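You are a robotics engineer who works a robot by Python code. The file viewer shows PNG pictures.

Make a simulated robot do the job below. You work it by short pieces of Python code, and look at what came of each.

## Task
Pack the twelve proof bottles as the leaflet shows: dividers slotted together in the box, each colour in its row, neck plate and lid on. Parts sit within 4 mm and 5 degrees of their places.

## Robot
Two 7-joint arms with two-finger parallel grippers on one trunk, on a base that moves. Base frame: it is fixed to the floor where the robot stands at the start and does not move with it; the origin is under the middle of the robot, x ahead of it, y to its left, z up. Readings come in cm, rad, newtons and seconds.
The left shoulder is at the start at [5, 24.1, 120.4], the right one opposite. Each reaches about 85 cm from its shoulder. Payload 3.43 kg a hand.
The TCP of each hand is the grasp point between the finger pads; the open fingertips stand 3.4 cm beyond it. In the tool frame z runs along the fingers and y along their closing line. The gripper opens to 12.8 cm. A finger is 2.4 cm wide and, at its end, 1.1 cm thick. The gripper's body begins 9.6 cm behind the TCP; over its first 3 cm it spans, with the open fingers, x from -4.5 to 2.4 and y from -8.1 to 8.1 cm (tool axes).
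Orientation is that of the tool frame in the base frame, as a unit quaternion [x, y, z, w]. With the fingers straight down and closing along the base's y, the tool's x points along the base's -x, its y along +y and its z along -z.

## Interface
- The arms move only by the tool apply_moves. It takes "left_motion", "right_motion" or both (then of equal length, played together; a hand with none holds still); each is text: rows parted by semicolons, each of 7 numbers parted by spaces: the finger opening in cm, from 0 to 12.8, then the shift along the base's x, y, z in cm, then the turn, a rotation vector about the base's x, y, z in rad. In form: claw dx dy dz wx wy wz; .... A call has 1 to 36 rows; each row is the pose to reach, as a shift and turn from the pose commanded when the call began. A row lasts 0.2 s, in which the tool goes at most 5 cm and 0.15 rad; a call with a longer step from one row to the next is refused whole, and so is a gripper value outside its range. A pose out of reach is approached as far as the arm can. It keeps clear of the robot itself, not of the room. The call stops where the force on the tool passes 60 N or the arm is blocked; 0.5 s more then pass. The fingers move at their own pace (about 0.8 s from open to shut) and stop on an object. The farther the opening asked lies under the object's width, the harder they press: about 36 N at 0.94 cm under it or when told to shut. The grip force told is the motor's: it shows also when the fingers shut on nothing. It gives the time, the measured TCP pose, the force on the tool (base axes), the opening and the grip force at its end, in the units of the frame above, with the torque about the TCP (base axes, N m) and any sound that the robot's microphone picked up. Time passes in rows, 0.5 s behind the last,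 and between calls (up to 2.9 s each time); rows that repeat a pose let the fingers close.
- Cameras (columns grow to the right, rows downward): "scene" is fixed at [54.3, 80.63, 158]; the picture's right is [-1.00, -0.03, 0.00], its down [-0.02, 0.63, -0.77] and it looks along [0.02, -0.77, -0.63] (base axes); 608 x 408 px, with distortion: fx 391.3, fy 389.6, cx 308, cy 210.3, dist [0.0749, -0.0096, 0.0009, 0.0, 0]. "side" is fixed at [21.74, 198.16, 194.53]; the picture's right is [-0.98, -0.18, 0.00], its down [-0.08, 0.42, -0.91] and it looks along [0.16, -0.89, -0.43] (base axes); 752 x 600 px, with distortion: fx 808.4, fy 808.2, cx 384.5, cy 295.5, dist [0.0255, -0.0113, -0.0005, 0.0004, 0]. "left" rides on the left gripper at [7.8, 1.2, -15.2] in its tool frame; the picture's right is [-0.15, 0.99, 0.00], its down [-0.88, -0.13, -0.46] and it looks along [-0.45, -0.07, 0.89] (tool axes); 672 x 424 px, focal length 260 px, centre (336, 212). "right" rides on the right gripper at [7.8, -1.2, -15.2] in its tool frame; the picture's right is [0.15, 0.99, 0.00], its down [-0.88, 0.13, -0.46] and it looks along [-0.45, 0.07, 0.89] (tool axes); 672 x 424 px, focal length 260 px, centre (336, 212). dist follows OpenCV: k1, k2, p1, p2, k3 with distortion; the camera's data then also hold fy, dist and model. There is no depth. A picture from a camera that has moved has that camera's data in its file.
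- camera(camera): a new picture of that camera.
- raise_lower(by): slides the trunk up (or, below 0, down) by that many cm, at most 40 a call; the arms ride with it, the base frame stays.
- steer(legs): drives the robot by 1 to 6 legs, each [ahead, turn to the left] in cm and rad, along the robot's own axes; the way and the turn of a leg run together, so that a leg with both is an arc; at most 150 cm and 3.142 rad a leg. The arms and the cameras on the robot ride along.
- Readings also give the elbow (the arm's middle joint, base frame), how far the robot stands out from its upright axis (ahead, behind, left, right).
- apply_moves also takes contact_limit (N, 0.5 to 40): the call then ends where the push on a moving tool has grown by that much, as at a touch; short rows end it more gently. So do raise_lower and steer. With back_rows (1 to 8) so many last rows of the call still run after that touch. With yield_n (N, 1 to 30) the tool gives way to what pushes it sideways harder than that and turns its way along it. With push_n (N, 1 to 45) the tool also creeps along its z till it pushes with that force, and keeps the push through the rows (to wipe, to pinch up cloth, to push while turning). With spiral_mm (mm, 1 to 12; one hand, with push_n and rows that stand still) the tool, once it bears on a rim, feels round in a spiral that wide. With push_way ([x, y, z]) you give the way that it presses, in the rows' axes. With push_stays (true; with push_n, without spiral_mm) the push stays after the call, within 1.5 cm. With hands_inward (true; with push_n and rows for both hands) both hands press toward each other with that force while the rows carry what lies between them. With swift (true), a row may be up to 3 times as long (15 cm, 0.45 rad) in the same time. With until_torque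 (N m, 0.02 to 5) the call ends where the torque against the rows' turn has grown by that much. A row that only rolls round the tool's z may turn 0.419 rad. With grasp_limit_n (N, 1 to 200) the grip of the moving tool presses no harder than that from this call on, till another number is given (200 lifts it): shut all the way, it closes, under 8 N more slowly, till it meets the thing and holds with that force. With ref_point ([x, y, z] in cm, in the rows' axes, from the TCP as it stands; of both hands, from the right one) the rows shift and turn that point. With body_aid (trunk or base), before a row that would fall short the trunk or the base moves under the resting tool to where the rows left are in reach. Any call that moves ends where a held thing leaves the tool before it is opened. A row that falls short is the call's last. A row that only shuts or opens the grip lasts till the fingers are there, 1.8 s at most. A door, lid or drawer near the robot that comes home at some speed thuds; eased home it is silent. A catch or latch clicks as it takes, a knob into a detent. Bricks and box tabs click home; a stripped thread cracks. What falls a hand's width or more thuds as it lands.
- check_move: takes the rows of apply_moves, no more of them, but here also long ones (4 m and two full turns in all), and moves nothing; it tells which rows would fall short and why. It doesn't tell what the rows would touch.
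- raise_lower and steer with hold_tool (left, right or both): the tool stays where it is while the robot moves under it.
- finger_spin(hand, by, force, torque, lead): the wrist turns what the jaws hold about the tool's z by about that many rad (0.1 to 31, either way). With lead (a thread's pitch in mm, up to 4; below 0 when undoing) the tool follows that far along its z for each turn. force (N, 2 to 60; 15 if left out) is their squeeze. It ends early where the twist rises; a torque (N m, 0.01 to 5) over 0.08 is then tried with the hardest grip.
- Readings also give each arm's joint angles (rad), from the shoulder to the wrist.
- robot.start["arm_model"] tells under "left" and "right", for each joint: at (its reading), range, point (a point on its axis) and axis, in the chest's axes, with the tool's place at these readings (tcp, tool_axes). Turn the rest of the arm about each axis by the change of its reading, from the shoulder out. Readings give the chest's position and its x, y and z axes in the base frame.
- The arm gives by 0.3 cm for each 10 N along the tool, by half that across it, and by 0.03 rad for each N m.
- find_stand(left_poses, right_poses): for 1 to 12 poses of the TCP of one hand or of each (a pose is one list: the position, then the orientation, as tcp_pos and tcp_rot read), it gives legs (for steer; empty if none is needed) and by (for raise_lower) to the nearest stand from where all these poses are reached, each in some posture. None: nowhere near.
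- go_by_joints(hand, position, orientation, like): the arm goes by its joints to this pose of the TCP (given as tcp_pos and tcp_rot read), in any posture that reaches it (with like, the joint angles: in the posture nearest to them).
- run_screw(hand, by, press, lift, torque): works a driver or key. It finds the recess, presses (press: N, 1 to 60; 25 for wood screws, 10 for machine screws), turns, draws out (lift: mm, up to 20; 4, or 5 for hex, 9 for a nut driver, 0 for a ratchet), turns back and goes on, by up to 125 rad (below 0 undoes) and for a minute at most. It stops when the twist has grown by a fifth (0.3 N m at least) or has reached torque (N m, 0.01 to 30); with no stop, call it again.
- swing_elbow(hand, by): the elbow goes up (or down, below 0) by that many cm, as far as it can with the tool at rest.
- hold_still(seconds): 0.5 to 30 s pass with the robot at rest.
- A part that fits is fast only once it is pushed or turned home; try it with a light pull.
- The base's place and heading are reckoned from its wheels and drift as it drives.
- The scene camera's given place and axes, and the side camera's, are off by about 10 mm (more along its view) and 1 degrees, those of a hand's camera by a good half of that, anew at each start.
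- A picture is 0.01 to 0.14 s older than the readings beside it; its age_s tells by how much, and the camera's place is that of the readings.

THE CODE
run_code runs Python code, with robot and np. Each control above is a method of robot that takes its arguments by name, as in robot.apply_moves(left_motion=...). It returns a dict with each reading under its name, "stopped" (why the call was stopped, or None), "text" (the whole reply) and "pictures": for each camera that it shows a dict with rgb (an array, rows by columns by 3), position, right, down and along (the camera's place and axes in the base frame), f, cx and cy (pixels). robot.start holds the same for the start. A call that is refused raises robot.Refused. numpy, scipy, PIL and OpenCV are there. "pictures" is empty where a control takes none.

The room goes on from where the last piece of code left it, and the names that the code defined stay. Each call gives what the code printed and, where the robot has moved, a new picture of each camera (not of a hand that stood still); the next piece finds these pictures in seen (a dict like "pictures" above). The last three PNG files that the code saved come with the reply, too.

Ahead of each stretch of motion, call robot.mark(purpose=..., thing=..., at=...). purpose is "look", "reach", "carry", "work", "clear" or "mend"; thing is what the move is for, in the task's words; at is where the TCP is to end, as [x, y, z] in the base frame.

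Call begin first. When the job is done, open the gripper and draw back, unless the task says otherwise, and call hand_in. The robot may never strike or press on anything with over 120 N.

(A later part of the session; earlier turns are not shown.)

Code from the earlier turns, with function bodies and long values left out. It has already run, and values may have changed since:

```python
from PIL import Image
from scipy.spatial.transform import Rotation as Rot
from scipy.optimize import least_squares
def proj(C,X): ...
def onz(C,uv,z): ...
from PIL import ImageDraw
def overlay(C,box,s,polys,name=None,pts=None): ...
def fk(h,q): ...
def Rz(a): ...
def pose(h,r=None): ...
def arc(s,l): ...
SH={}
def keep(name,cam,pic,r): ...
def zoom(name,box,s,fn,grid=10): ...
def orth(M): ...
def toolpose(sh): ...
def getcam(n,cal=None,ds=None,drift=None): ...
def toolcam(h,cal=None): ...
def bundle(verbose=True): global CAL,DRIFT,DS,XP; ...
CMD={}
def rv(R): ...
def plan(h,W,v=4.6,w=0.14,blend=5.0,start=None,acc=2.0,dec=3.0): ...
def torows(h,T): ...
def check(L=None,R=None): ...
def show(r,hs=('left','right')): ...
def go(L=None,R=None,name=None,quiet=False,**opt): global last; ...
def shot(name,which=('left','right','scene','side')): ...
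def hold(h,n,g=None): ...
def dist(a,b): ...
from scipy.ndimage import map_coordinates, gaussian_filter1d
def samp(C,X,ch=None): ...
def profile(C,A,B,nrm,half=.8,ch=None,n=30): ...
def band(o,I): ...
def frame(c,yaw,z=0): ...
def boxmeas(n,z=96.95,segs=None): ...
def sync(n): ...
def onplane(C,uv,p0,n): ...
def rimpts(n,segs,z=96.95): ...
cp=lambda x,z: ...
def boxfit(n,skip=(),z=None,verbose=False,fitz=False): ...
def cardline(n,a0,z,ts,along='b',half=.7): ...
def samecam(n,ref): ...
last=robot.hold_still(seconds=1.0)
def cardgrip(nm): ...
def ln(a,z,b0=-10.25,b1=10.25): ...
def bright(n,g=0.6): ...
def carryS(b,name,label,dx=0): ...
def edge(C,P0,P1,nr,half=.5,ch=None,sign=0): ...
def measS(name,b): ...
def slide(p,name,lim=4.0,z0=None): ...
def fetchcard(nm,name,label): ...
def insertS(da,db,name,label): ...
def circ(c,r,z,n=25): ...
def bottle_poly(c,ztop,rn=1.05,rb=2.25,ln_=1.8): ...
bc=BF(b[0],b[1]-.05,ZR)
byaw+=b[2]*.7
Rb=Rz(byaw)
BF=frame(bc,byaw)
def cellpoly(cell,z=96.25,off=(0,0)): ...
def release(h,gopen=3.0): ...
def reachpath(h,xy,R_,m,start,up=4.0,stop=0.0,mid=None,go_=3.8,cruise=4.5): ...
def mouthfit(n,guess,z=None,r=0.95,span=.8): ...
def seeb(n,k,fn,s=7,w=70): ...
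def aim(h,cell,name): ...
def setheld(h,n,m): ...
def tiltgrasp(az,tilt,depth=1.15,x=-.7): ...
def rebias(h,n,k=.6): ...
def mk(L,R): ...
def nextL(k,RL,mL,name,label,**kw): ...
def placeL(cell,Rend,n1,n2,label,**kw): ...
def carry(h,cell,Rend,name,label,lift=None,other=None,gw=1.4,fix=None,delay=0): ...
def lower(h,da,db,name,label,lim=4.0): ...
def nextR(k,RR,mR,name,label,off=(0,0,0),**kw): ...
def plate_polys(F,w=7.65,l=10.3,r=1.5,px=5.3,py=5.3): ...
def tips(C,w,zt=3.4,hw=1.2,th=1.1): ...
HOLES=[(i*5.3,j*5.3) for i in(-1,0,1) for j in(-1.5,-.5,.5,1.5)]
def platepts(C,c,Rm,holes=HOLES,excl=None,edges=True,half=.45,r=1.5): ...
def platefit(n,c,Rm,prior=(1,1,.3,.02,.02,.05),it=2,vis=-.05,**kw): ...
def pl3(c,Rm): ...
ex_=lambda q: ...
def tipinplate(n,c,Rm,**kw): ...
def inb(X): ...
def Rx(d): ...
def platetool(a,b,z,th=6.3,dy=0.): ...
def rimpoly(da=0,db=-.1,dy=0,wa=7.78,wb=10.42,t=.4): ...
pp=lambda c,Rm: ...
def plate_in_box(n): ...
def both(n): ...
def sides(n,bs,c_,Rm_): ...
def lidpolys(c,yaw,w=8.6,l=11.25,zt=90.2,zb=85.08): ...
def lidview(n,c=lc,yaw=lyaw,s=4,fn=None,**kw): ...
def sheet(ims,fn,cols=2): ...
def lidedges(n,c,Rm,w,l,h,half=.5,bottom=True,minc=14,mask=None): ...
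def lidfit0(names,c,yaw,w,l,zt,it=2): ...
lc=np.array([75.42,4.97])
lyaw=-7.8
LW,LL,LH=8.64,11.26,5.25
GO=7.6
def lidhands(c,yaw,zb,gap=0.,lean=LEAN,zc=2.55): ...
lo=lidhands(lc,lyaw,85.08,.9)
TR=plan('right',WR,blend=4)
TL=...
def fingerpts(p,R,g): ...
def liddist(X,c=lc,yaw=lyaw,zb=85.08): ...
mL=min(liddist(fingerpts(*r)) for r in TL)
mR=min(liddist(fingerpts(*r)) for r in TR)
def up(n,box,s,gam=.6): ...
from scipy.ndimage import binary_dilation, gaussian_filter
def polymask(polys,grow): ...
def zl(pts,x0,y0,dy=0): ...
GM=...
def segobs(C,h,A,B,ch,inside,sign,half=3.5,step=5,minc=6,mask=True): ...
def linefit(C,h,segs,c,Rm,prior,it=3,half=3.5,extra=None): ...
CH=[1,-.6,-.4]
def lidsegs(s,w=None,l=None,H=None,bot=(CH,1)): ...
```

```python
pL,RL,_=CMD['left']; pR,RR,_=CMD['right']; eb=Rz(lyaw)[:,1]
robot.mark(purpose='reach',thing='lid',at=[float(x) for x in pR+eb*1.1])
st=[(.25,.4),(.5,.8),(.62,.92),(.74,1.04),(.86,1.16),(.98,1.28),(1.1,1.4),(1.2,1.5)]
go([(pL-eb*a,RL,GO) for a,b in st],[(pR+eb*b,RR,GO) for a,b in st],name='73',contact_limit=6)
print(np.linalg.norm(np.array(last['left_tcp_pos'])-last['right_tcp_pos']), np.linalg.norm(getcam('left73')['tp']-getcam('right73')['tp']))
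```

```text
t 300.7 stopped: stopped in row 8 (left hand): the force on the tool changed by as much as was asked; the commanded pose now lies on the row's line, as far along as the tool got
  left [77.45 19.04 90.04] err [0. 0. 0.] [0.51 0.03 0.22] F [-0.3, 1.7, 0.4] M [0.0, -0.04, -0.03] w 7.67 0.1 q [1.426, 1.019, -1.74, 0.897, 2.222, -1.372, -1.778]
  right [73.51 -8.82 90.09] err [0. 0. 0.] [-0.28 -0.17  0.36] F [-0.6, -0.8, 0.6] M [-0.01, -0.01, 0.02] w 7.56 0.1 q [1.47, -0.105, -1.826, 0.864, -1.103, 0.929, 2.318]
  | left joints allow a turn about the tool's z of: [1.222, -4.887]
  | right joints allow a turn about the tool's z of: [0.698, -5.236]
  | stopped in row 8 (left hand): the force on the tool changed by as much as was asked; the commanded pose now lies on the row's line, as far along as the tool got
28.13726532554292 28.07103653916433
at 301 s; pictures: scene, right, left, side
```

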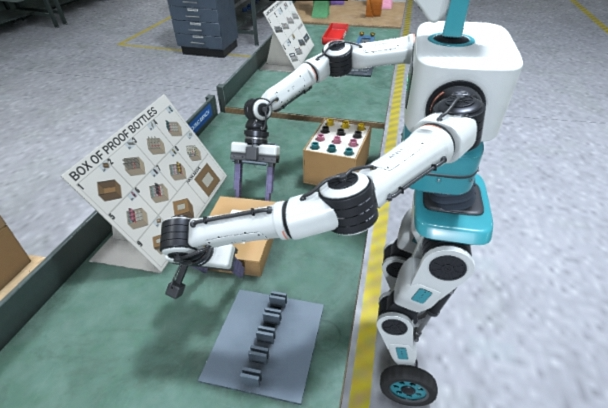

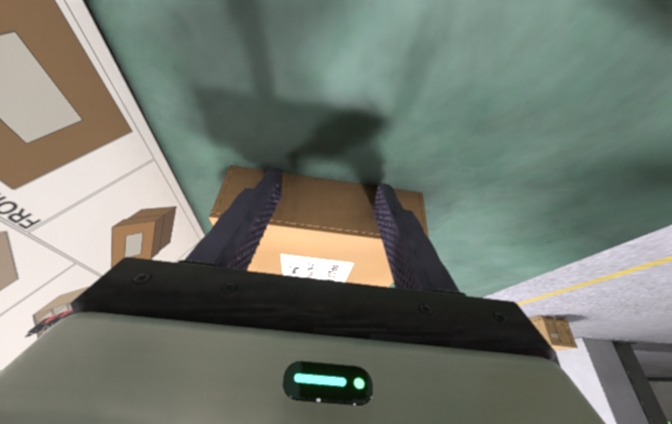

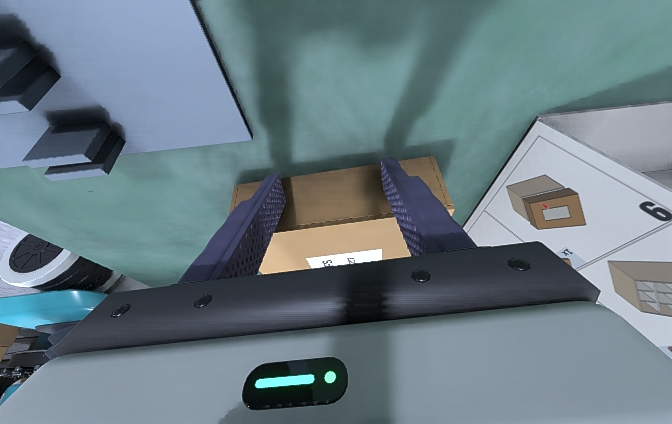

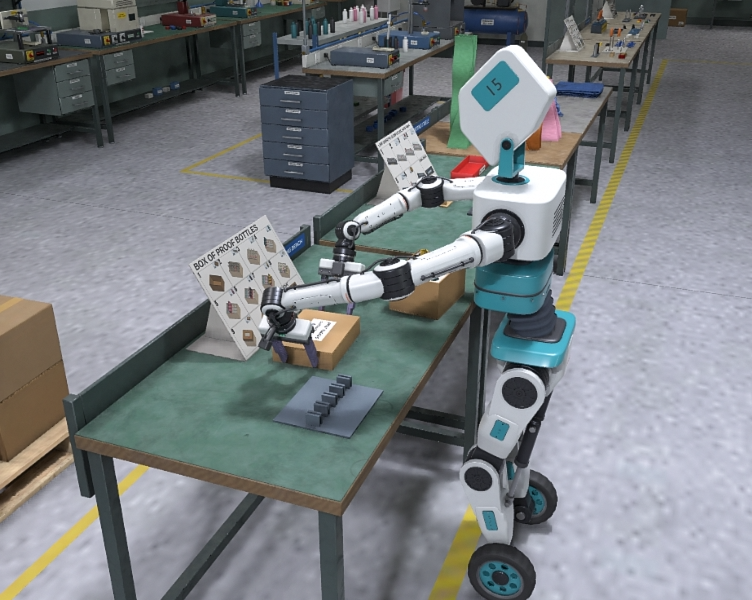

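```python
def two(rows,name=None,ref=None,**opt):
    global last
    pl,pr=pose('left')[0],pose('right')[0]
    ref=(pl+pr)/2 if ref is None else np.array(ref)
    txt='; '.join('%.2f '%GO+' '.join('%.4f'%x for x in np.r_[d,w]) for d,w in rows)
    last=robot.apply_moves(left_motion=txt,right_motion=txt,ref_point=[float(x) for x in ref-pr],**opt)
    for h in('left','right'):
        p,Rm=pose(h); CMD[h]=(p,Rm,GO)
    show(last,['left','right'])
    print('apart %.2f'%np.linalg.norm(pose('left')[0]-pose('right')[0]))
    if name: shot(name)
Z3=np.zeros(3)
robot.mark(purpose='carry',thing='lid',at=[float(x) for x in lidhands(bc,byaw,93.2)[1][0]])
two([(Z3,Z3)]*3+[(np.array([0,0,z]),Z3) for z in(.3,.9,1.8,2.7,3.3)],name='74',hands_inward=True,push_n=14)
print(last['text'][-600:])
```

```text
t 302.8 stopped: None
  left [77.3  18.98 93.2 ] err [0. 0. 0.] [0. 0. 0.] F [1.8, 14.4, -0.6] M [0.35, -0.02, -0.22] w 7.67 0.1 q [1.489, 1.058, -1.716, 0.967, 2.171, -1.417, -1.707]
  right [73.7  -8.73 93.17] err [0. 0. 0.] [0. 0. 0.] F [-1.7, -14.3, -0.5] M [-0.32, 0.02, 0.26] w 7.56 0.1 q [1.534, -0.105, -1.813, 0.883, -1.094, 0.977, 2.363]
  | left joints allow a turn about the tool's z of: [1.222, -4.887]
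  | right joints allow a turn about the tool's z of: [0.698, -5.411]
apart 27.94
]
right_ft_force: [-1.7, -14.3, -0.5]
right_moment: [-0.32, 0.02, 0.26]
right_gripper_width: 7.56
right_grasp_force: 0.1
right_joint angles: [1.534, -0.105, -1.813, 0.883, -1.094, 0.977, 2.363]
right_elbow: [50.06, -39.43, 119.58]
left joints allow a turn about the tool's z of: [1.222, -4.887]
right joints allow a turn about the tool's z of: [0.698, -5.411]
trunk travel left (down, up): [-38.5, 1.6]
robot x, y, heading: [19.01, -14.08, -0.182]
stands out: [60.0, 28.0, 60.9, 29.7]
chest position: [18.7, -14.31, 121.39]
chest axes: [[0.9831, -0.1829, 0.0], [0.1829, 0.9831, 0.0], [0.0, 0.0, 1.0]]
at 303 s; pictures: scene, right, left, side
```

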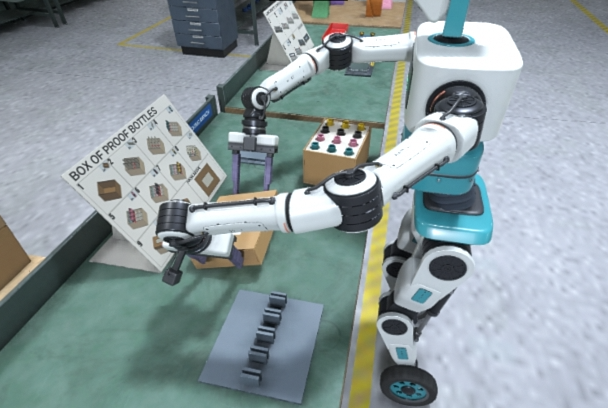

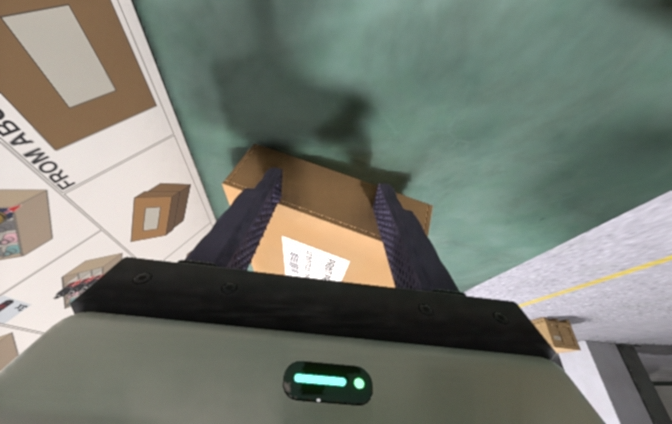

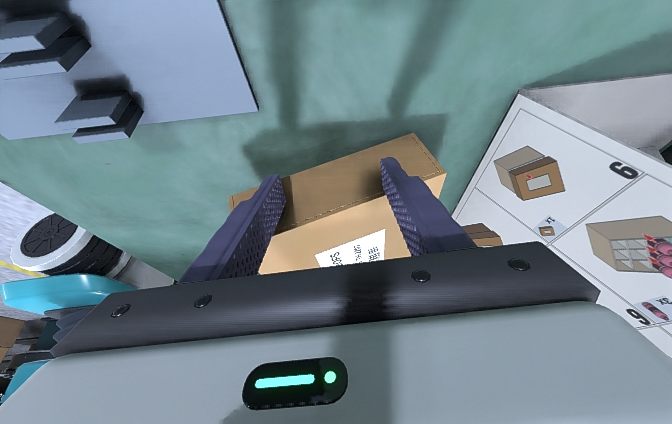

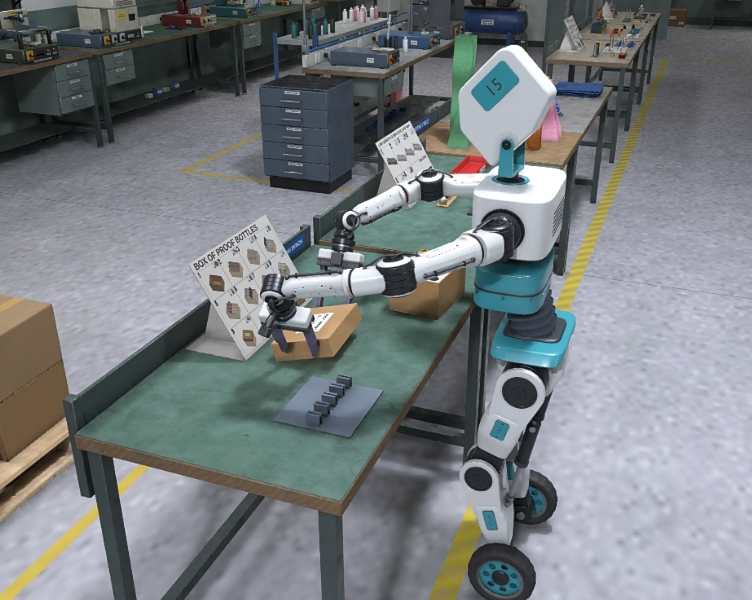

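```python
def Ry(d): return Rot.from_rotvec([0,np.radians(d),0]).as_matrix()
def segpolys(c,Rm,segs,col='red'): return [([c+Rm@np.array(s[0],float),c+Rm@np.array(s[1],float)],col) for s in segs]
ims=[]
for h,s in(('left',1),('right',-1)):
    C=getcam(h+'73'); c0,R0b,st,obs=linefit(C,h,lidsegs(s),np.r_[lc+[.1,.15],85.08]+0,Rz(lyaw),(.5,.5,.03,.001,.003,.02))
    print(h,'73 end',c0+R0b@[0,s*LL,0],np.degrees(rv(R0b)),st,'tcp in lid',R0b.T@(C['tp']-c0),'tool yaw',np.degrees(np.arctan2(C['tR'][1,1],C['tR'][0,1])))
    C=getcam(h+'74'); Rm=Rz(lyaw)@Ry(14); c=np.r_[lc+[-.2,.2],85.08+2.1]
    c_,Rm_,st,obs=linefit(C,h,lidsegs(s),c,Rm,(.8,.5,.5,.003,.1,.02),half=7,it=4)
    print(h,'74 end',c_+Rm_@[0,s*LL,0],np.degrees(rv(Rz(-lyaw)@Rm_)),st,'far bottom z',(c_+Rm_@[LW,s*LL,0])[2],'tool yaw',np.degrees(np.arctan2(C['tR'][1,1],C['tR'][0,1])))
    ims.append(overlay(C,(190,110,480,290),4,segpolys(c_,Rm_,lidsegs(s))))
sheet(ims,'a.png',1)
```

```text
left 73 end [76.98 16.54 85.  ] [ 0.19 -0.26 -7.01] {'bot': (29, 0.19), 'top': (22, 0.18), 'v-1': (4, -1.25), 'v+1': (10, -0.17)} tcp in lid [ 0.19 13.88  4.9 ] tool yaw -7.5909976896132205
left 74 end [76.3  16.47 87.12] [ 0.92 15.13 -0.21] {'bot': (31, 0.09), 'top': (25, 0.01), 'v-1': (2, -0.14), 'v+1': (9, -0.08)} far bottom z 84.86658151599913 tool yaw -7.621105421545654
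right 73 end [73.94 -5.92 84.99] [-0.07 -0.37 -7.86] {'bot': (29, 0.11), 'top': (20, 0.1), 'v-1': (6, -0.2), 'v+1': (10, -0.14)} tcp in lid [ -0.05 -14.07   5.05] tool yaw 172.5232181973528
right 74 end [73.11 -5.89 87.15] [-1.35 14.41 -0.41] {'bot': (32, 0.1), 'top': (23, 0.01), 'v-1': (5, -0.04), 'v+1': (9, 0.03)} far bottom z 85.00573887265405 tool yaw 172.0832309599209
at 303 s; pictures: a.png
```

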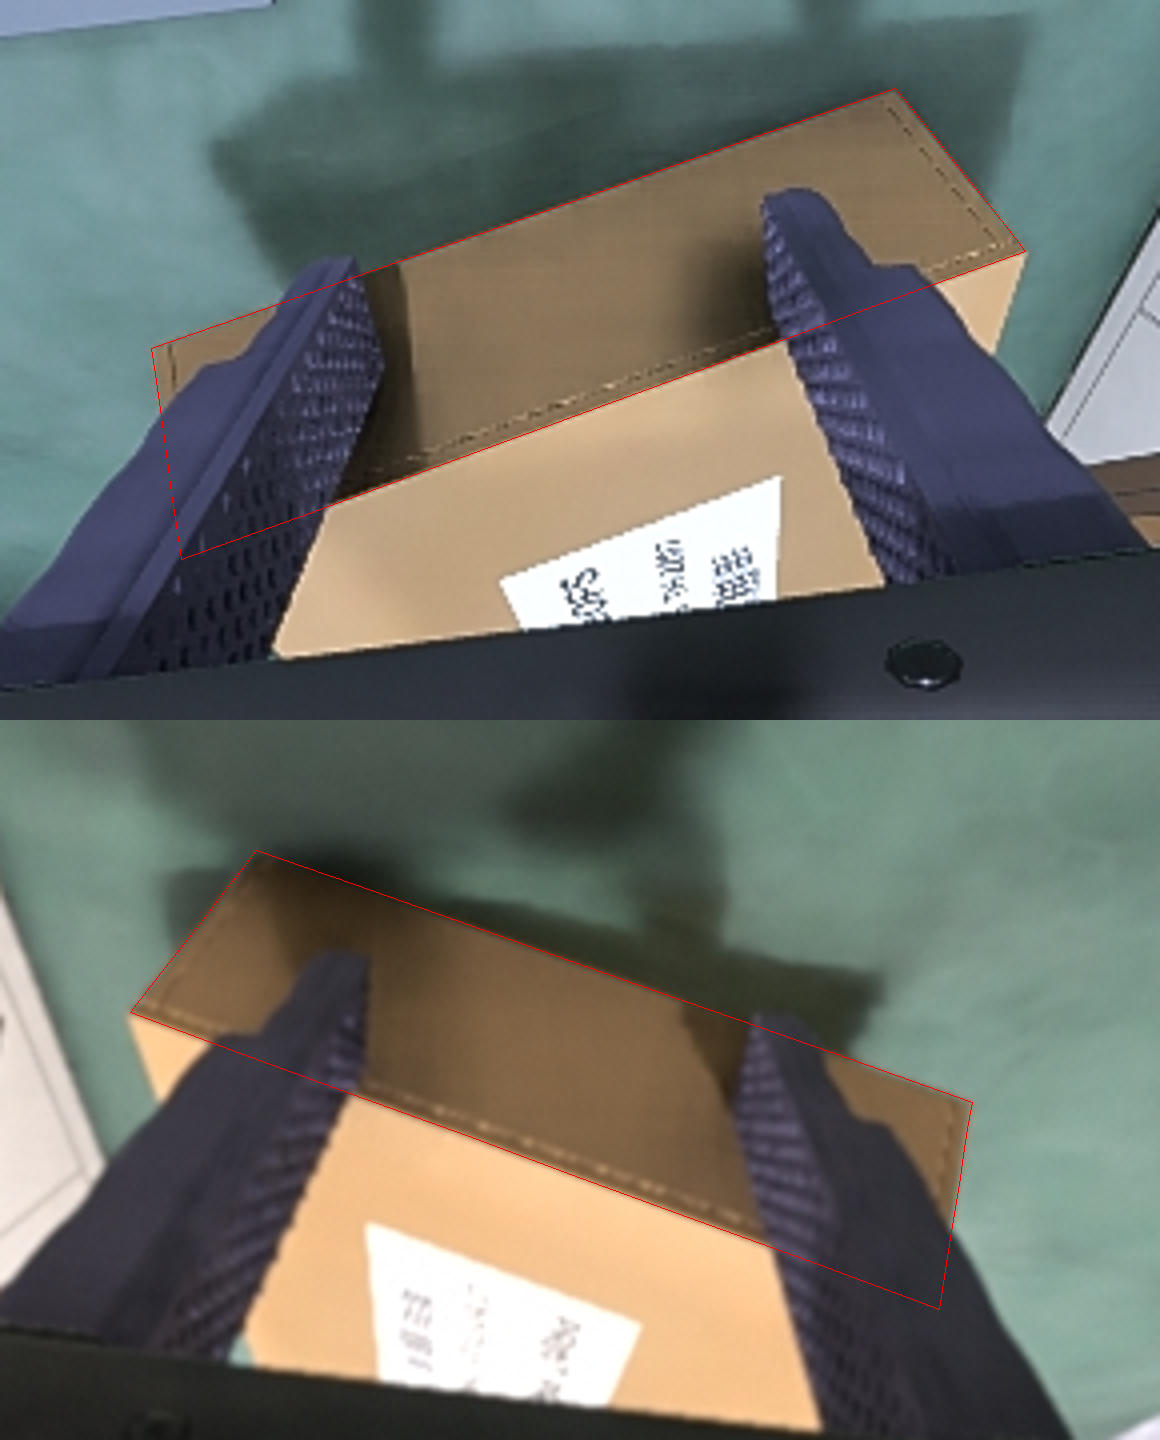

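```python
pL,RL,_=CMD['left']; pR,RR,_=CMD['right']; eb=Rz(lyaw)[:,1]
robot.mark(purpose='mend',thing='lid',at=[float(x) for x in pR-[0,0,3.2]])
st=[(.1,.3,0),(.16,1.,0),(.16,1.9,0),(.16,2.7,0),(.16,3.15,0),(.16,3.22,0),(.1,3.22,.4),(-.03,3.22,.4),(-.12,3.22,.4),(-.12,3.22,.4)]
go([(pL+eb*o-[0,0,z],Rz(-y)@RL,GO) for o,z,y in st],[(pR-eb*o-[0,0,z],Rz(y)@RR,GO) for o,z,y in st],name='75')
def cop():
    for h in('left','right'):
        F=np.array(last[h+'_ft_force']); M=np.array(last[h+'_moment']); e=pose('left')[0]-pose('right')[0]; e[2]=0; e/=np.linalg.norm(e); a=np.array([e[1],-e[0],0])
        print(h,'Fa %.1f Fb %.1f Fz %.1f'%(F@a,F@e,F[2]),'centre of pressure a %.1f'%(100*M[2]/(F@e)),'Mb %.2f'%(M@e))
cop()
ims=[]
for h,s in(('left',1),('right',-1)):
    C=getcam(h+'75'); c_,Rm_,st,obs=linefit(C,h,lidsegs(s),np.r_[lc+[.1,.25],85.08],Rz(lyaw),(.5,.5,.1,.003,.03,.02),half=5)
    print(h,'end',c_+Rm_@[0,s*LL,0],np.degrees(rv(Rz(-lyaw)@Rm_)),st,'tcp in lid',Rm_.T@(C['tp']-c_))
```

```text
t 304.9 stopped: None
  left [77.31 19.14 89.98] err [0.03 0.28 0.  ] [-0.17 -0.15  0.44] F [1.6, 15.1, -0.4] M [0.37, -0.02, -0.03] w 7.67 0.1 q [1.408, 1.028, -1.698, 0.916, 2.183, -1.374, -1.759]
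  right [73.84 -8.57 90.01] err [0.12 0.04 0.06] [ 0.06 -0.32 -0.15] F [-2.3, -14.7, 0.4] M [-0.36, 0.03, -0.06] w 7.55 0.0 q [1.471, -0.126, -1.827, 0.831, -1.108, 0.946, 2.316]
  | left joints allow a turn about the tool's z of: [1.222, -4.887]
  | right joints allow a turn about the tool's z of: [0.698, -5.236]
left Fa -0.3 Fb 15.2 Fz -0.4 centre of pressure a -0.2 Mb 0.03
right Fa -0.5 Fb -14.9 Fz 0.4 centre of pressure a 0.4 Mb -0.01
left end [76.98 16.5  84.96] [1.2  0.12 0.31] {'bot': (28, 0.09), 'top': (22, 0.04), 'v-1': (4, -0.15), 'v+1': (10, -0.06)} tcp in lid [ 0.05 14.01  4.95]
right end [73.93 -5.92 85.03] [-0.55 -0.39 -0.14] {'bot': (28, 0.01), 'top': (20, 0.07), 'v-1': (8, -0.01), 'v+1': (10, -0.05)} tcp in lid [  0.25 -14.03   4.99]
at 305 s; pictures: scene, right, left, side
```

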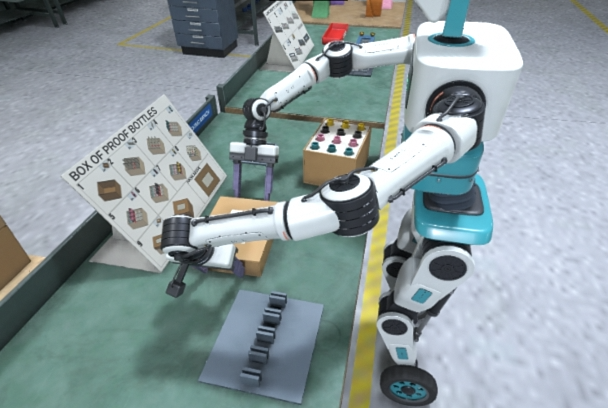

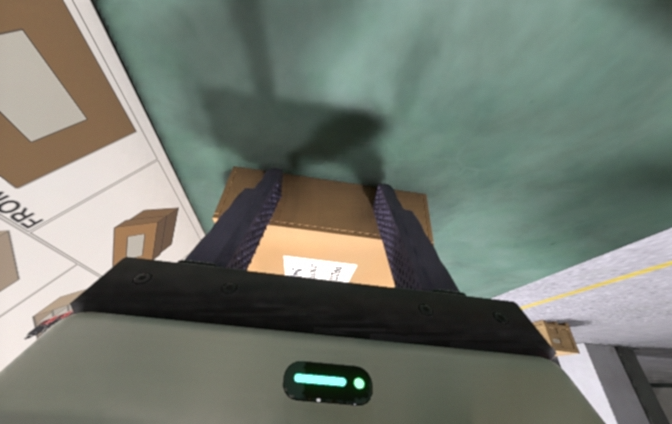

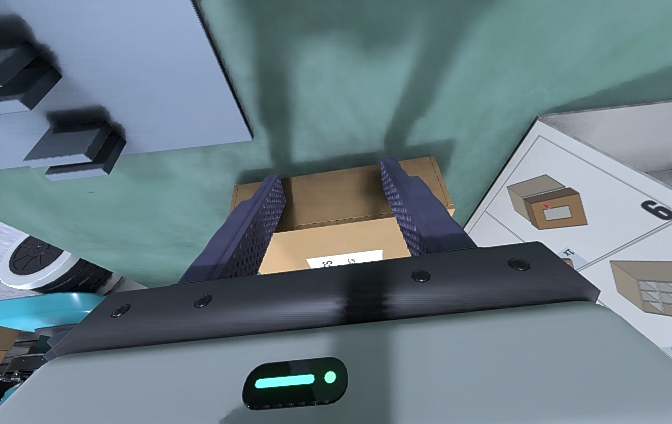

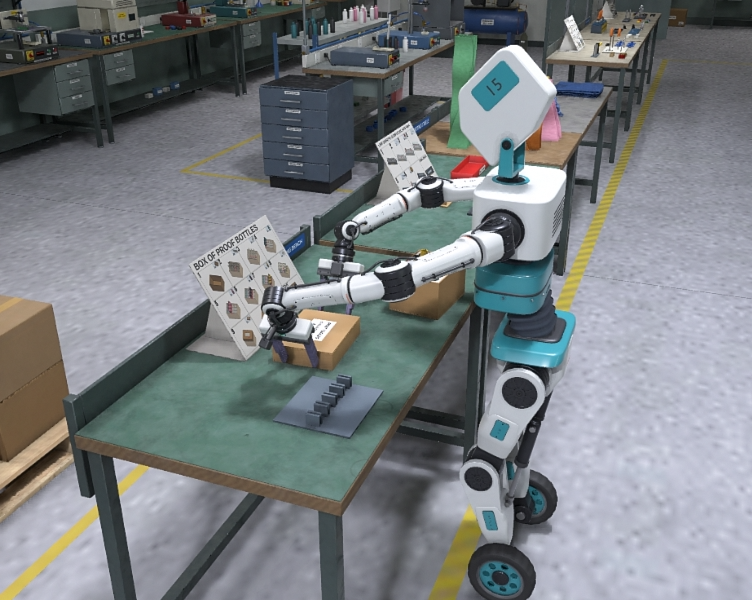

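```python
robot.mark(purpose='carry',thing='lid',at=[float(x) for x in lidhands(bc,byaw,93.2)[1][0]])
two([(Z3,Z3)]*3+[(np.array([0,0,z]),Z3) for z in(.2,.6,1.2,1.9,2.6,3.0)],name='76',hands_inward=True,push_n=22)
cop()
def lidends(n,c,Rm,prior=(.5,.5,.3,.005,.03,.02),half=5):
    out={}
    for h,s in(('left',1),('right',-1)):
        C=getcam(h+n); c_,Rm_,st,obs=linefit(C,h,lidsegs(s),c,Rm,prior,half=half)
        out[h]=(c_,Rm_,C)
        print(h,'end',c_+Rm_@[0,s*LL,0],np.degrees(rv(Rm.T@Rm_)),st,'tcp in lid',Rm_.T@(C['tp']-c_))
    return out
o=lidends('76',np.r_[lc+[.05,.3],88.0],Rz(lyaw))
```

```text
t 307.1 stopped: None
  left [77.39 19.11 92.83] err [0. 0. 0.] [0. 0. 0.] F [2.5, 21.6, -0.8] M [0.53, -0.07, -0.07] w 7.67 0.0 q [1.464, 1.058, -1.679, 0.97, 2.142, -1.415, -1.698]
  right [73.94 -8.55 92.81] err [0. 0. 0.] [0. 0. 0.] F [-2.9, -22.4, -0.3] M [-0.54, 0.04, 0.2] w 7.56 0.6 q [1.529, -0.122, -1.815, 0.857, -1.098, 0.99, 2.353]
  | left joints allow a turn about the tool's z of: [1.222, -4.887]
  | right joints allow a turn about the tool's z of: [0.698, -5.411]
apart 27.87
left Fa -0.2 Fb 21.7 Fz -0.8 centre of pressure a -0.3 Mb -0.00
right Fa -0.1 Fb -22.6 Fz -0.3 centre of pressure a -0.9 Mb -0.03
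left end [76.92 16.45 87.83] [1.03 0.23 0.26] {'bot': (28, 0.0), 'top': (22, 0.0), 'v-1': (4, -0.1), 'v+1': (10, -0.06)} tcp in lid [ 0.05 13.97  4.94]
right end [73.96 -5.89 87.88] [-1.22 -0.23 -0.07] {'bot': (28, 0.09), 'top': (20, 0.04), 'v-1': (8, -0.09), 'v+1': (10, -0.08)} tcp in lid [  0.33 -14.02   4.94]
at 307 s; pictures: scene, right, left, side
```

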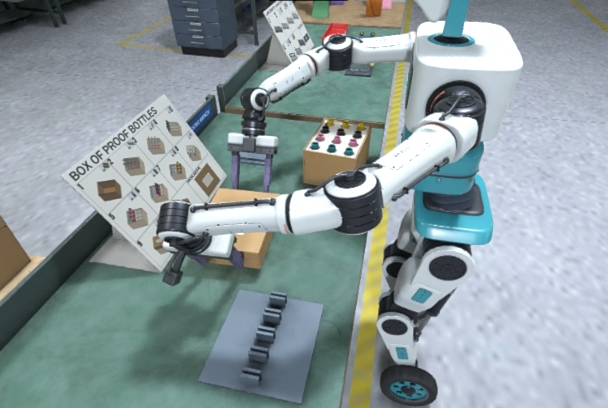

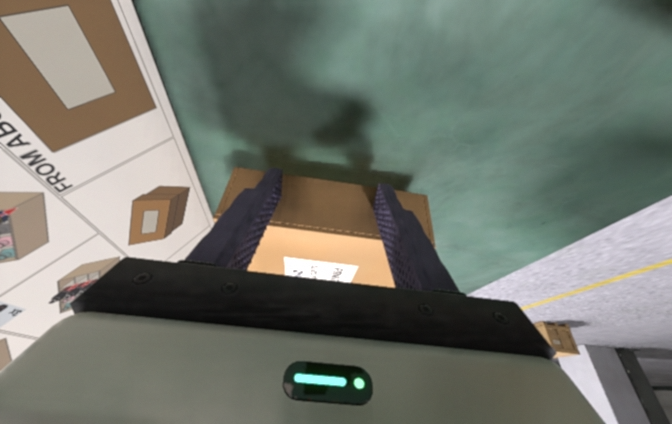

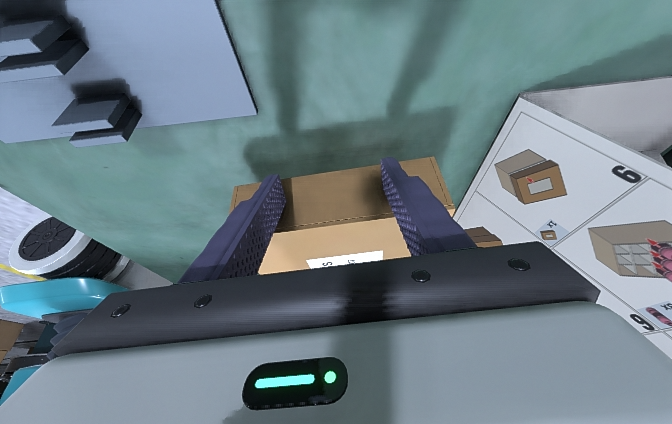

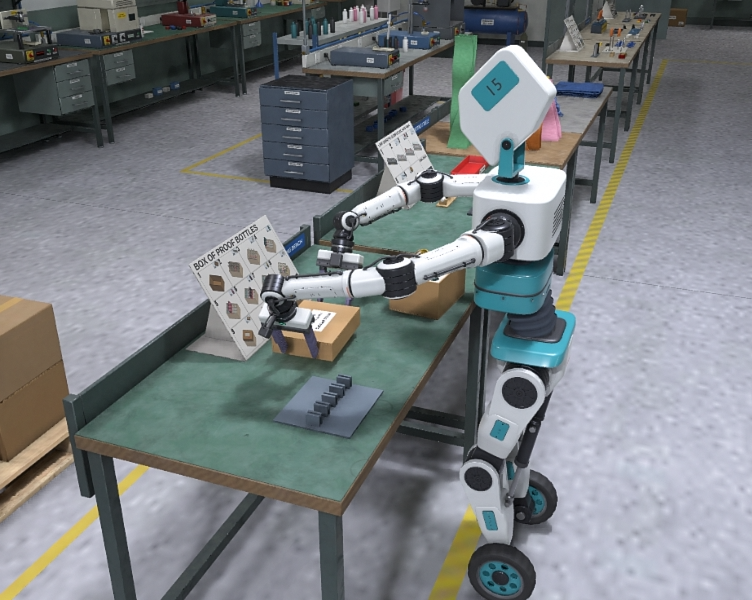

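```python
L0=np.array([75.44,5.28,87.86]); y0=-7.55
tg=BF(0,-.1,98.0); yT=byaw-.03
W=[(np.array([74.3,3.6,96.]),Rz(y0-.7),None,1.9),(np.array([69.5,-2.8,100.8]),Rz(y0-2.2),None,2.0),(tg+[0,0,2.8],Rz(yT),None,2.0),(tg,Rz(yT),None,.9)]
P_=plan('right',W,blend=3,start=(L0,Rz(y0),GO),acc=3,dec=2)
print(len(P_))
def boxdist(X):
    q=(X-np.r_[bc[:2],0])@Rb; d1=np.c_[np.maximum(np.abs(q[:,:2])-[8.2,10.85],0),np.maximum(q[:,2]-97.0,0)]; d2=np.c_[np.maximum(np.abs(q[:,:2])-[6.7,9.35],0),np.maximum(q[:,2]-98.2,0)]
    return min(np.linalg.norm(d1,axis=1).min(),np.linalg.norm(d2,axis=1).min())
rimpts=np.array([[a,s*LL,0] for a in np.linspace(-LW,LW,18) for s in(-1,1)]+[[s*LW,b,0] for b in np.linspace(-LL,LL,23) for s in(-1,1)])
print([round(boxdist(p+rimpts@R.T),1) for p,R,g in P_])
rows=[(p-L0,rv(R@Rz(y0).T)) for p,R,g in P_]
pl_,Rl_=pose('left'); pr_,Rr_=pose('right')
TL=[(L0+d+Rot.from_rotvec(w).apply(pl_-L0),Rot.from_rotvec(w).as_matrix()@Rl_,GO) for d,w in rows]
TR=[(L0+d+Rot.from_rotvec(w).apply(pr_-L0),Rot.from_rotvec(w).as_matrix()@Rr_,GO) for d,w in rows]
print(check(TL,TR)); print(TL[-1][0],TR[-1][0])
```

```text
31
[np.float64(17.7), np.float64(17.5), np.float64(17.1), np.float64(16.7), np.float64(16.2), np.float64(15.3), np.float64(13.9), np.float64(12.4), np.float64(11.0), np.float64(9.7), np.float64(8.2), np.float64(6.7), np.float64(5.3), np.float64(4.3), np.float64(3.1), np.float64(2.6), np.float64(2.6), np.float64(2.6), np.float64(2.6), np.float64(2.6), np.float64(2.6), np.float64(2.6), np.float64(2.6), np.float64(2.6), np.float64(2.6), np.float64(2.6), np.float64(2.8), np.float64(2.4), np.float64(1.9), np.float64(1.3), np.float64(1.0)]
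every row is in reach
[ 53.01 -16.37 102.97] [ 45.13 -43.11 102.95]
at 307 s; pictures: scene, side
```

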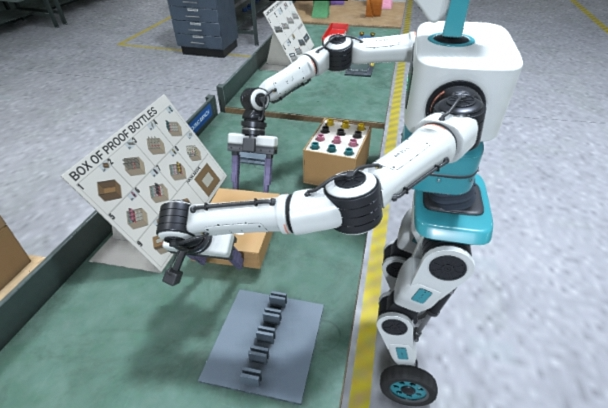

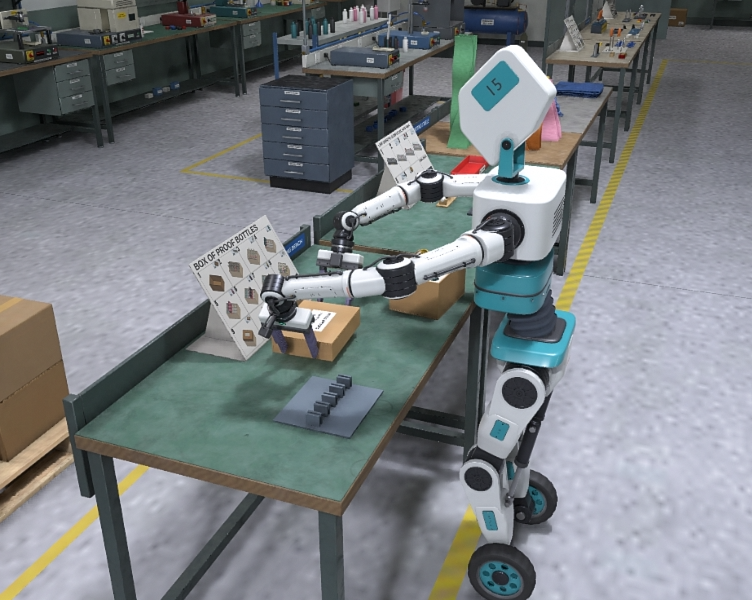

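```python
tg=BF(0,-.1,99.1)
W=[(np.array([74.3,3.6,96.]),Rz(y0-.7),None,1.9),(np.array([69.5,-2.8,100.8]),Rz(y0-2.2),None,2.0),(tg+[0,0,1.7],Rz(yT),None,2.0),(tg,Rz(yT),None,.9)]
P_=plan('right',W,blend=3,start=(L0,Rz(y0),GO),acc=3,dec=2)
rows=[(p-L0,rv(R@Rz(y0).T)) for p,R,g in P_]
two(rows,name='77',ref=L0,hands_inward=True,push_n=22)
cop()
o=lidends('77',tg,Rz(yT))
```

```text
t 313.6 stopped: None
  left [ 50.24 -25.41 104.25] err [0. 0. 0.] [0. 0. 0.] F [0.1, 0.0, 0.3] M [-0.04, 0.03, 0.0] w 7.67 0.0 q [1.635, 0.48, -1.522, 2.079, 1.709, -1.091, -0.094]
  right [ 47.13 -34.26 104.12] err [0. 0. 0.] [0. 0. 0.] F [-0.1, -0.7, -0.3] M [-0.01, 0.03, -0.01] w 7.56 0.1 q [1.969, 1.229, -1.862, 2.409, -1.244, 1.031, 2.787]
  | left joints allow a turn about the tool's z of: [2.793, -3.84]
  | right joints allow a turn about the tool's z of: [0.175, -5.76]
apart 9.38
left Fa 0.1 Fb 0.0 Fz 0.3 centre of pressure a 0.0 Mb 0.02
right Fa 0.1 Fb -0.7 Fz -0.3 centre of pressure a 1.4 Mb 0.02
left end [ 50.94 -19.38  97.77] [ 0.59  1.9  -0.38] {'bot': (2, 0.54), 'top': (33, 0.04), 'v-1': (1, -0.06), 'v+1': (2, -0.27)} tcp in lid [0.93 5.4  6.5 ]
right end [ 45.53 -39.33  97.9 ] [ 0.38 -2.68 -1.46] {'bot': (16, -0.08), 'top': (21, 0.01), 'v-1': (3, 0.04)} tcp in lid [ 0.2  -5.89  6.29]
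at 314 s; pictures: scene, right, left, side
```

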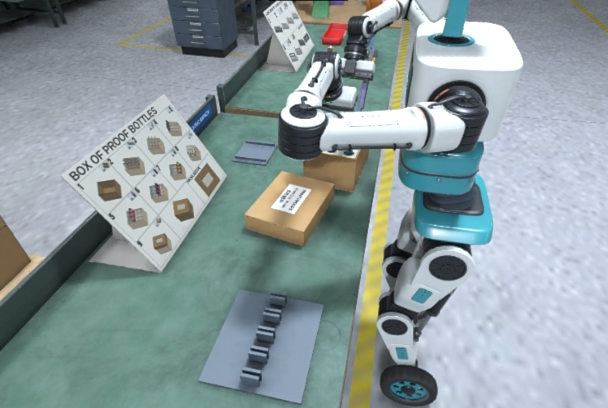

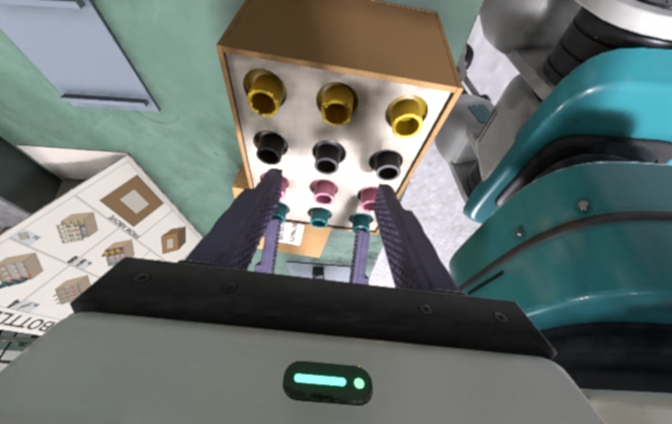

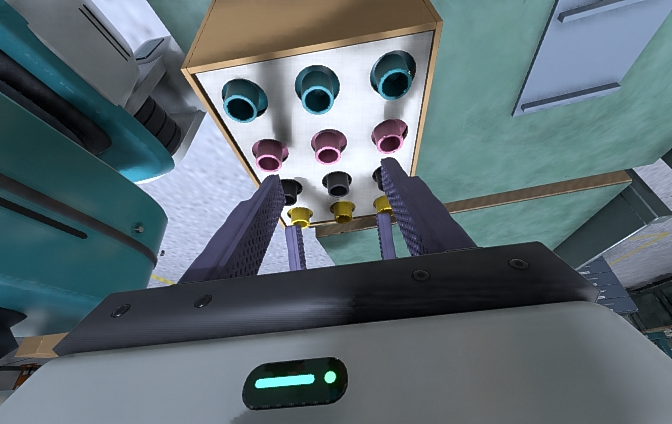

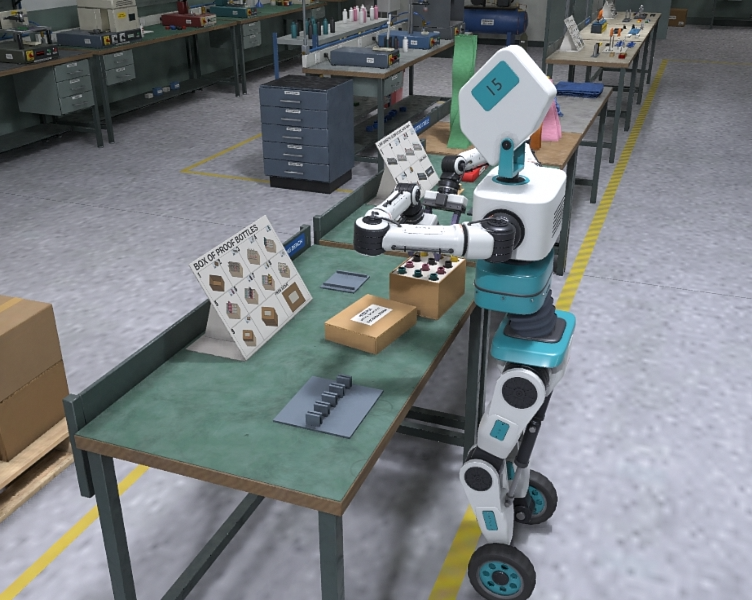

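```python
print(last['text'])
for n in('left77','right77'): print(n,boxfit(n))
zoom('scene77',(225,130,385,260),6,'a.png'); zoom('side77',(310,240,480,370),6,'b.png')
```

```text
time: 313.6
left_tcp_pos: [50.24, -25.41, 104.25]
left_tcp_rot: [0.777, 0.574, -0.208, 0.152]
left_ft_force: [0.1, 0.0, 0.3]
left_moment: [-0.04, 0.03, 0.0]
left_gripper_width: 7.67
left_grasp_force: 0.0
left_joint angles: [1.635, 0.48, -1.522, 2.079, 1.709, -1.091, -0.094]
left_elbow: [58.27, 15.48, 123.09]
right_tcp_pos: [47.13, -34.26, 104.12]
right_tcp_rot: [-0.575, 0.775, 0.155, 0.208]
right_ft_force: [-0.1, -0.7, -0.3]
right_moment: [-0.01, 0.03, -0.01]
right_gripper_width: 7.56
right_grasp_force: 0.1
right_joint angles: [1.969, 1.229, -1.862, 2.409, -1.244, 1.031, 2.787]
right_elbow: [25.09, -69.19, 125.42]
left joints allow a turn about the tool's z of: [2.793, -3.84]
right joints allow a turn about the tool's z of: [0.175, -5.76]
trunk travel left (down, up): [-38.5, 1.6]
robot x, y, heading: [19.0, -14.08, -0.182]
stands out: [40.6, 28.0, 42.2, 58.9]
chest position: [18.69, -14.31, 121.39]
chest axes: [[0.9831, -0.1829, 0.0], [0.1829, 0.9831, 0.0], [0.0, 0.0, 1.0]]
left77 (array([-0.01, -0.11, -0.07]), {'near': 0, 'far': 3, 'right': 3, 'left': 0})
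right77 (array([-0.01, -0.1 , -0.57]), {'near': 0, 'far': 4, 'right': 2, 'left': 0})
at 314 s; pictures: a.png, b.png
```

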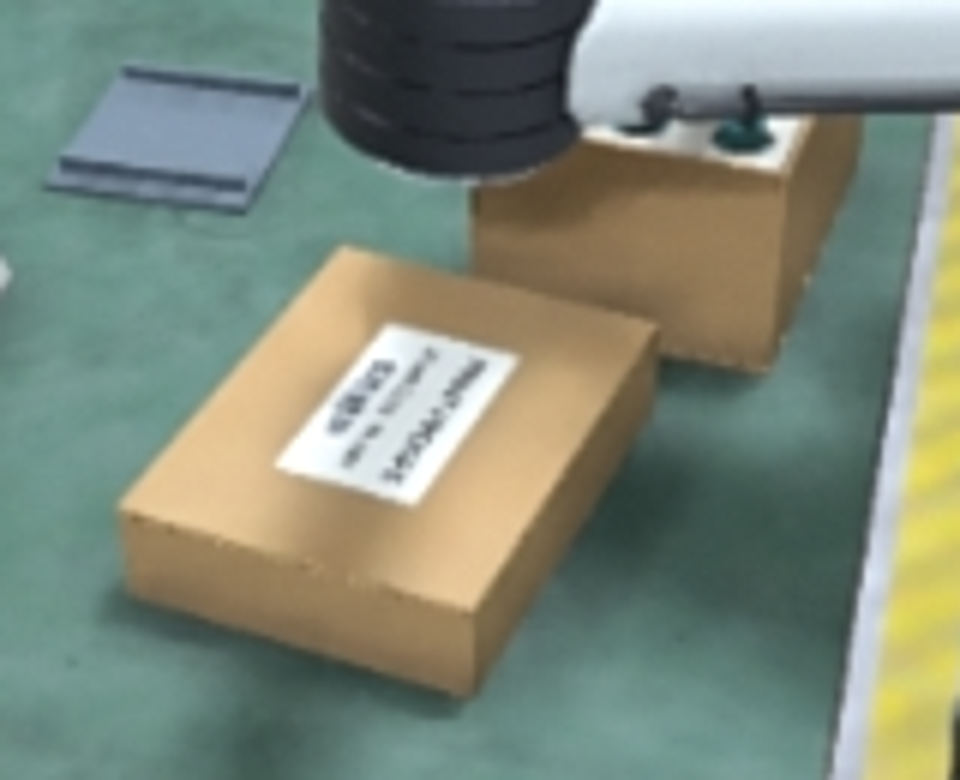

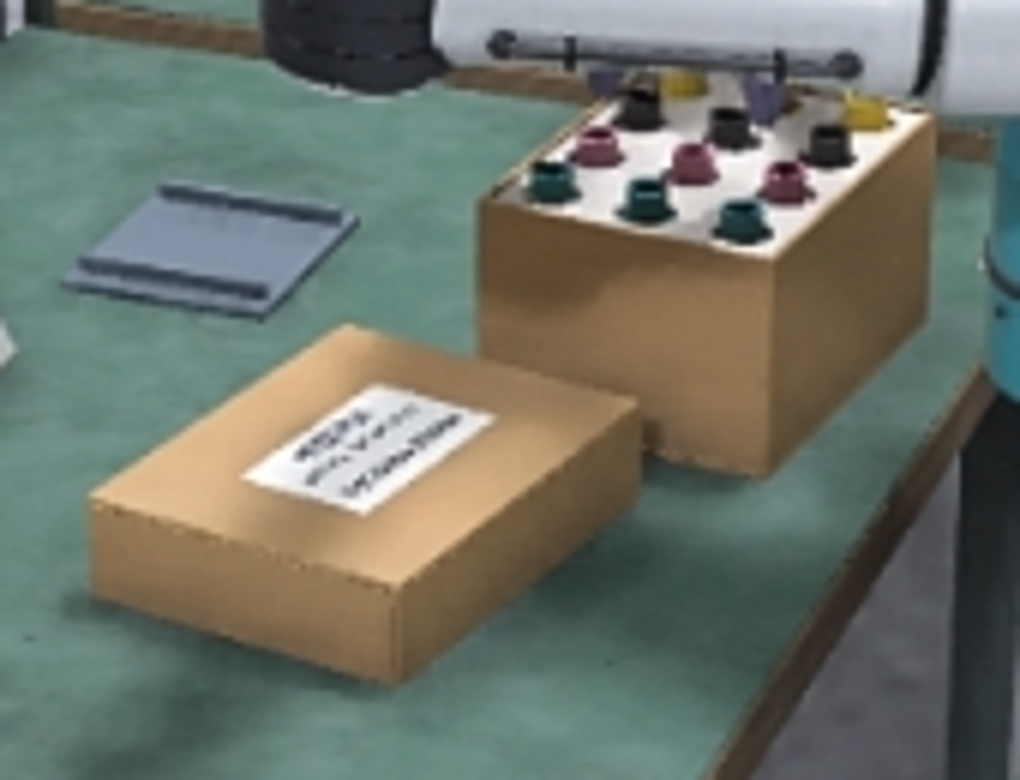

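```python
Cs=getcam('scene77'); Cd=getcam('side77')
sc=np.array([(345,247),(657,325),(476,612),(120,510)])/6+[225,130]; sd=np.array([(345,323),(643,400),(398,589),(88,496)])/6+[310,240]
Xs=onz(Cs,sc,90.33); Xd=onz(Cd,sd,90.33); print(Xs,Xd)
c1=Xs.mean(0)[:2]; d=(Xs[3]+Xs[2]-Xs[0]-Xs[1]); y1=np.degrees(np.arctan2(d[1],d[0]))-90; print(c1,y1)
for n in('scene77','side77','right77'):
    E=lidedges(n,np.r_[c1,90.33],Rz(y1),LW,LL,LH); print(n,len(E))
v=lidfit0(['scene77','side77'],c1,y1,LW,11.3,90.33,it=3); print(v)
v0=lidfit0(['scene71','side71'],lc,lyaw,LW,11.3,90.33,it=3); print('before',v0)
F=frame(v[:2],v[2],90.33); print([np.round(inb(F(a,b))[:2],1).tolist() for a,b in((-LW,-11.3),(LW,-11.3),(LW,11.3),(-LW,11.3))])
# box check
for h,hs in(('left',[x for x in HOLES if x[1]>0]),('right',[x for x in HOLES if x[1]<0])):
    c_,Rm_=platefit(h+'77',BF(0,-.2,96.76),Rb,prior=(.3,.3,.1,.01,.01,.02),holes=hs,edges=False,vis=-9,it=3,half=.3)
    print(h,inb(c_)[:2],c_[2],np.degrees(rv(Rb.T@Rm_)))
sheet([overlay(getcam('left77'),(160,0,470,250),3,rimpoly(0,-.1)),overlay(getcam('right77'),(190,0,500,280),3,rimpoly(0,-.1)+lidpolys(v[:2],v[2],LW,11.3,90.33))],'a.png',1)
```

```text
[[ 66.06 -19.95  90.33]
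 [ 50.26 -13.49  90.33]
 [ 58.28   7.4   90.33]
 [ 74.3    1.13  90.33]] [[ 66.19 -20.12  90.33]
 [ 50.05 -13.75  90.33]
 [ 58.32   7.68  90.33]
 [ 74.43   0.97  90.33]]
[62.22 -6.23] -21.172509899533978
scene77 87
side77 86
right77 27
scene77 88 [-0.01  0.02 -0.01]
side77 87 [ 0.01 -0.02  0.05]
[ 62.31  -6.2  -21.64   8.67  11.28  90.41]
scene71 90 [-0.01  0.02 -0.01]
side71 90 [ 0.01 -0.02  0.04]
before [75.41  5.43 -7.93  8.65 11.3  90.42]
[[-3.5, 15.8], [13.7, 14.3], [15.6, 36.8], [-1.6, 38.3]]
left77 n 123 rms 0.008980783388247926 dims [0.08 0.   0.  ]
left [ 0.08 -0.18] 96.69334538868988 [-0.09  0.19 -0.3 ]
right77 n 115 rms 0.01781138459757735 dims [0.03 0.   0.  ]
right [ 0.04 -0.17] 96.78155251962629 [ 0.24  0.23 -0.19]
at 314 s; pictures: a.png
```

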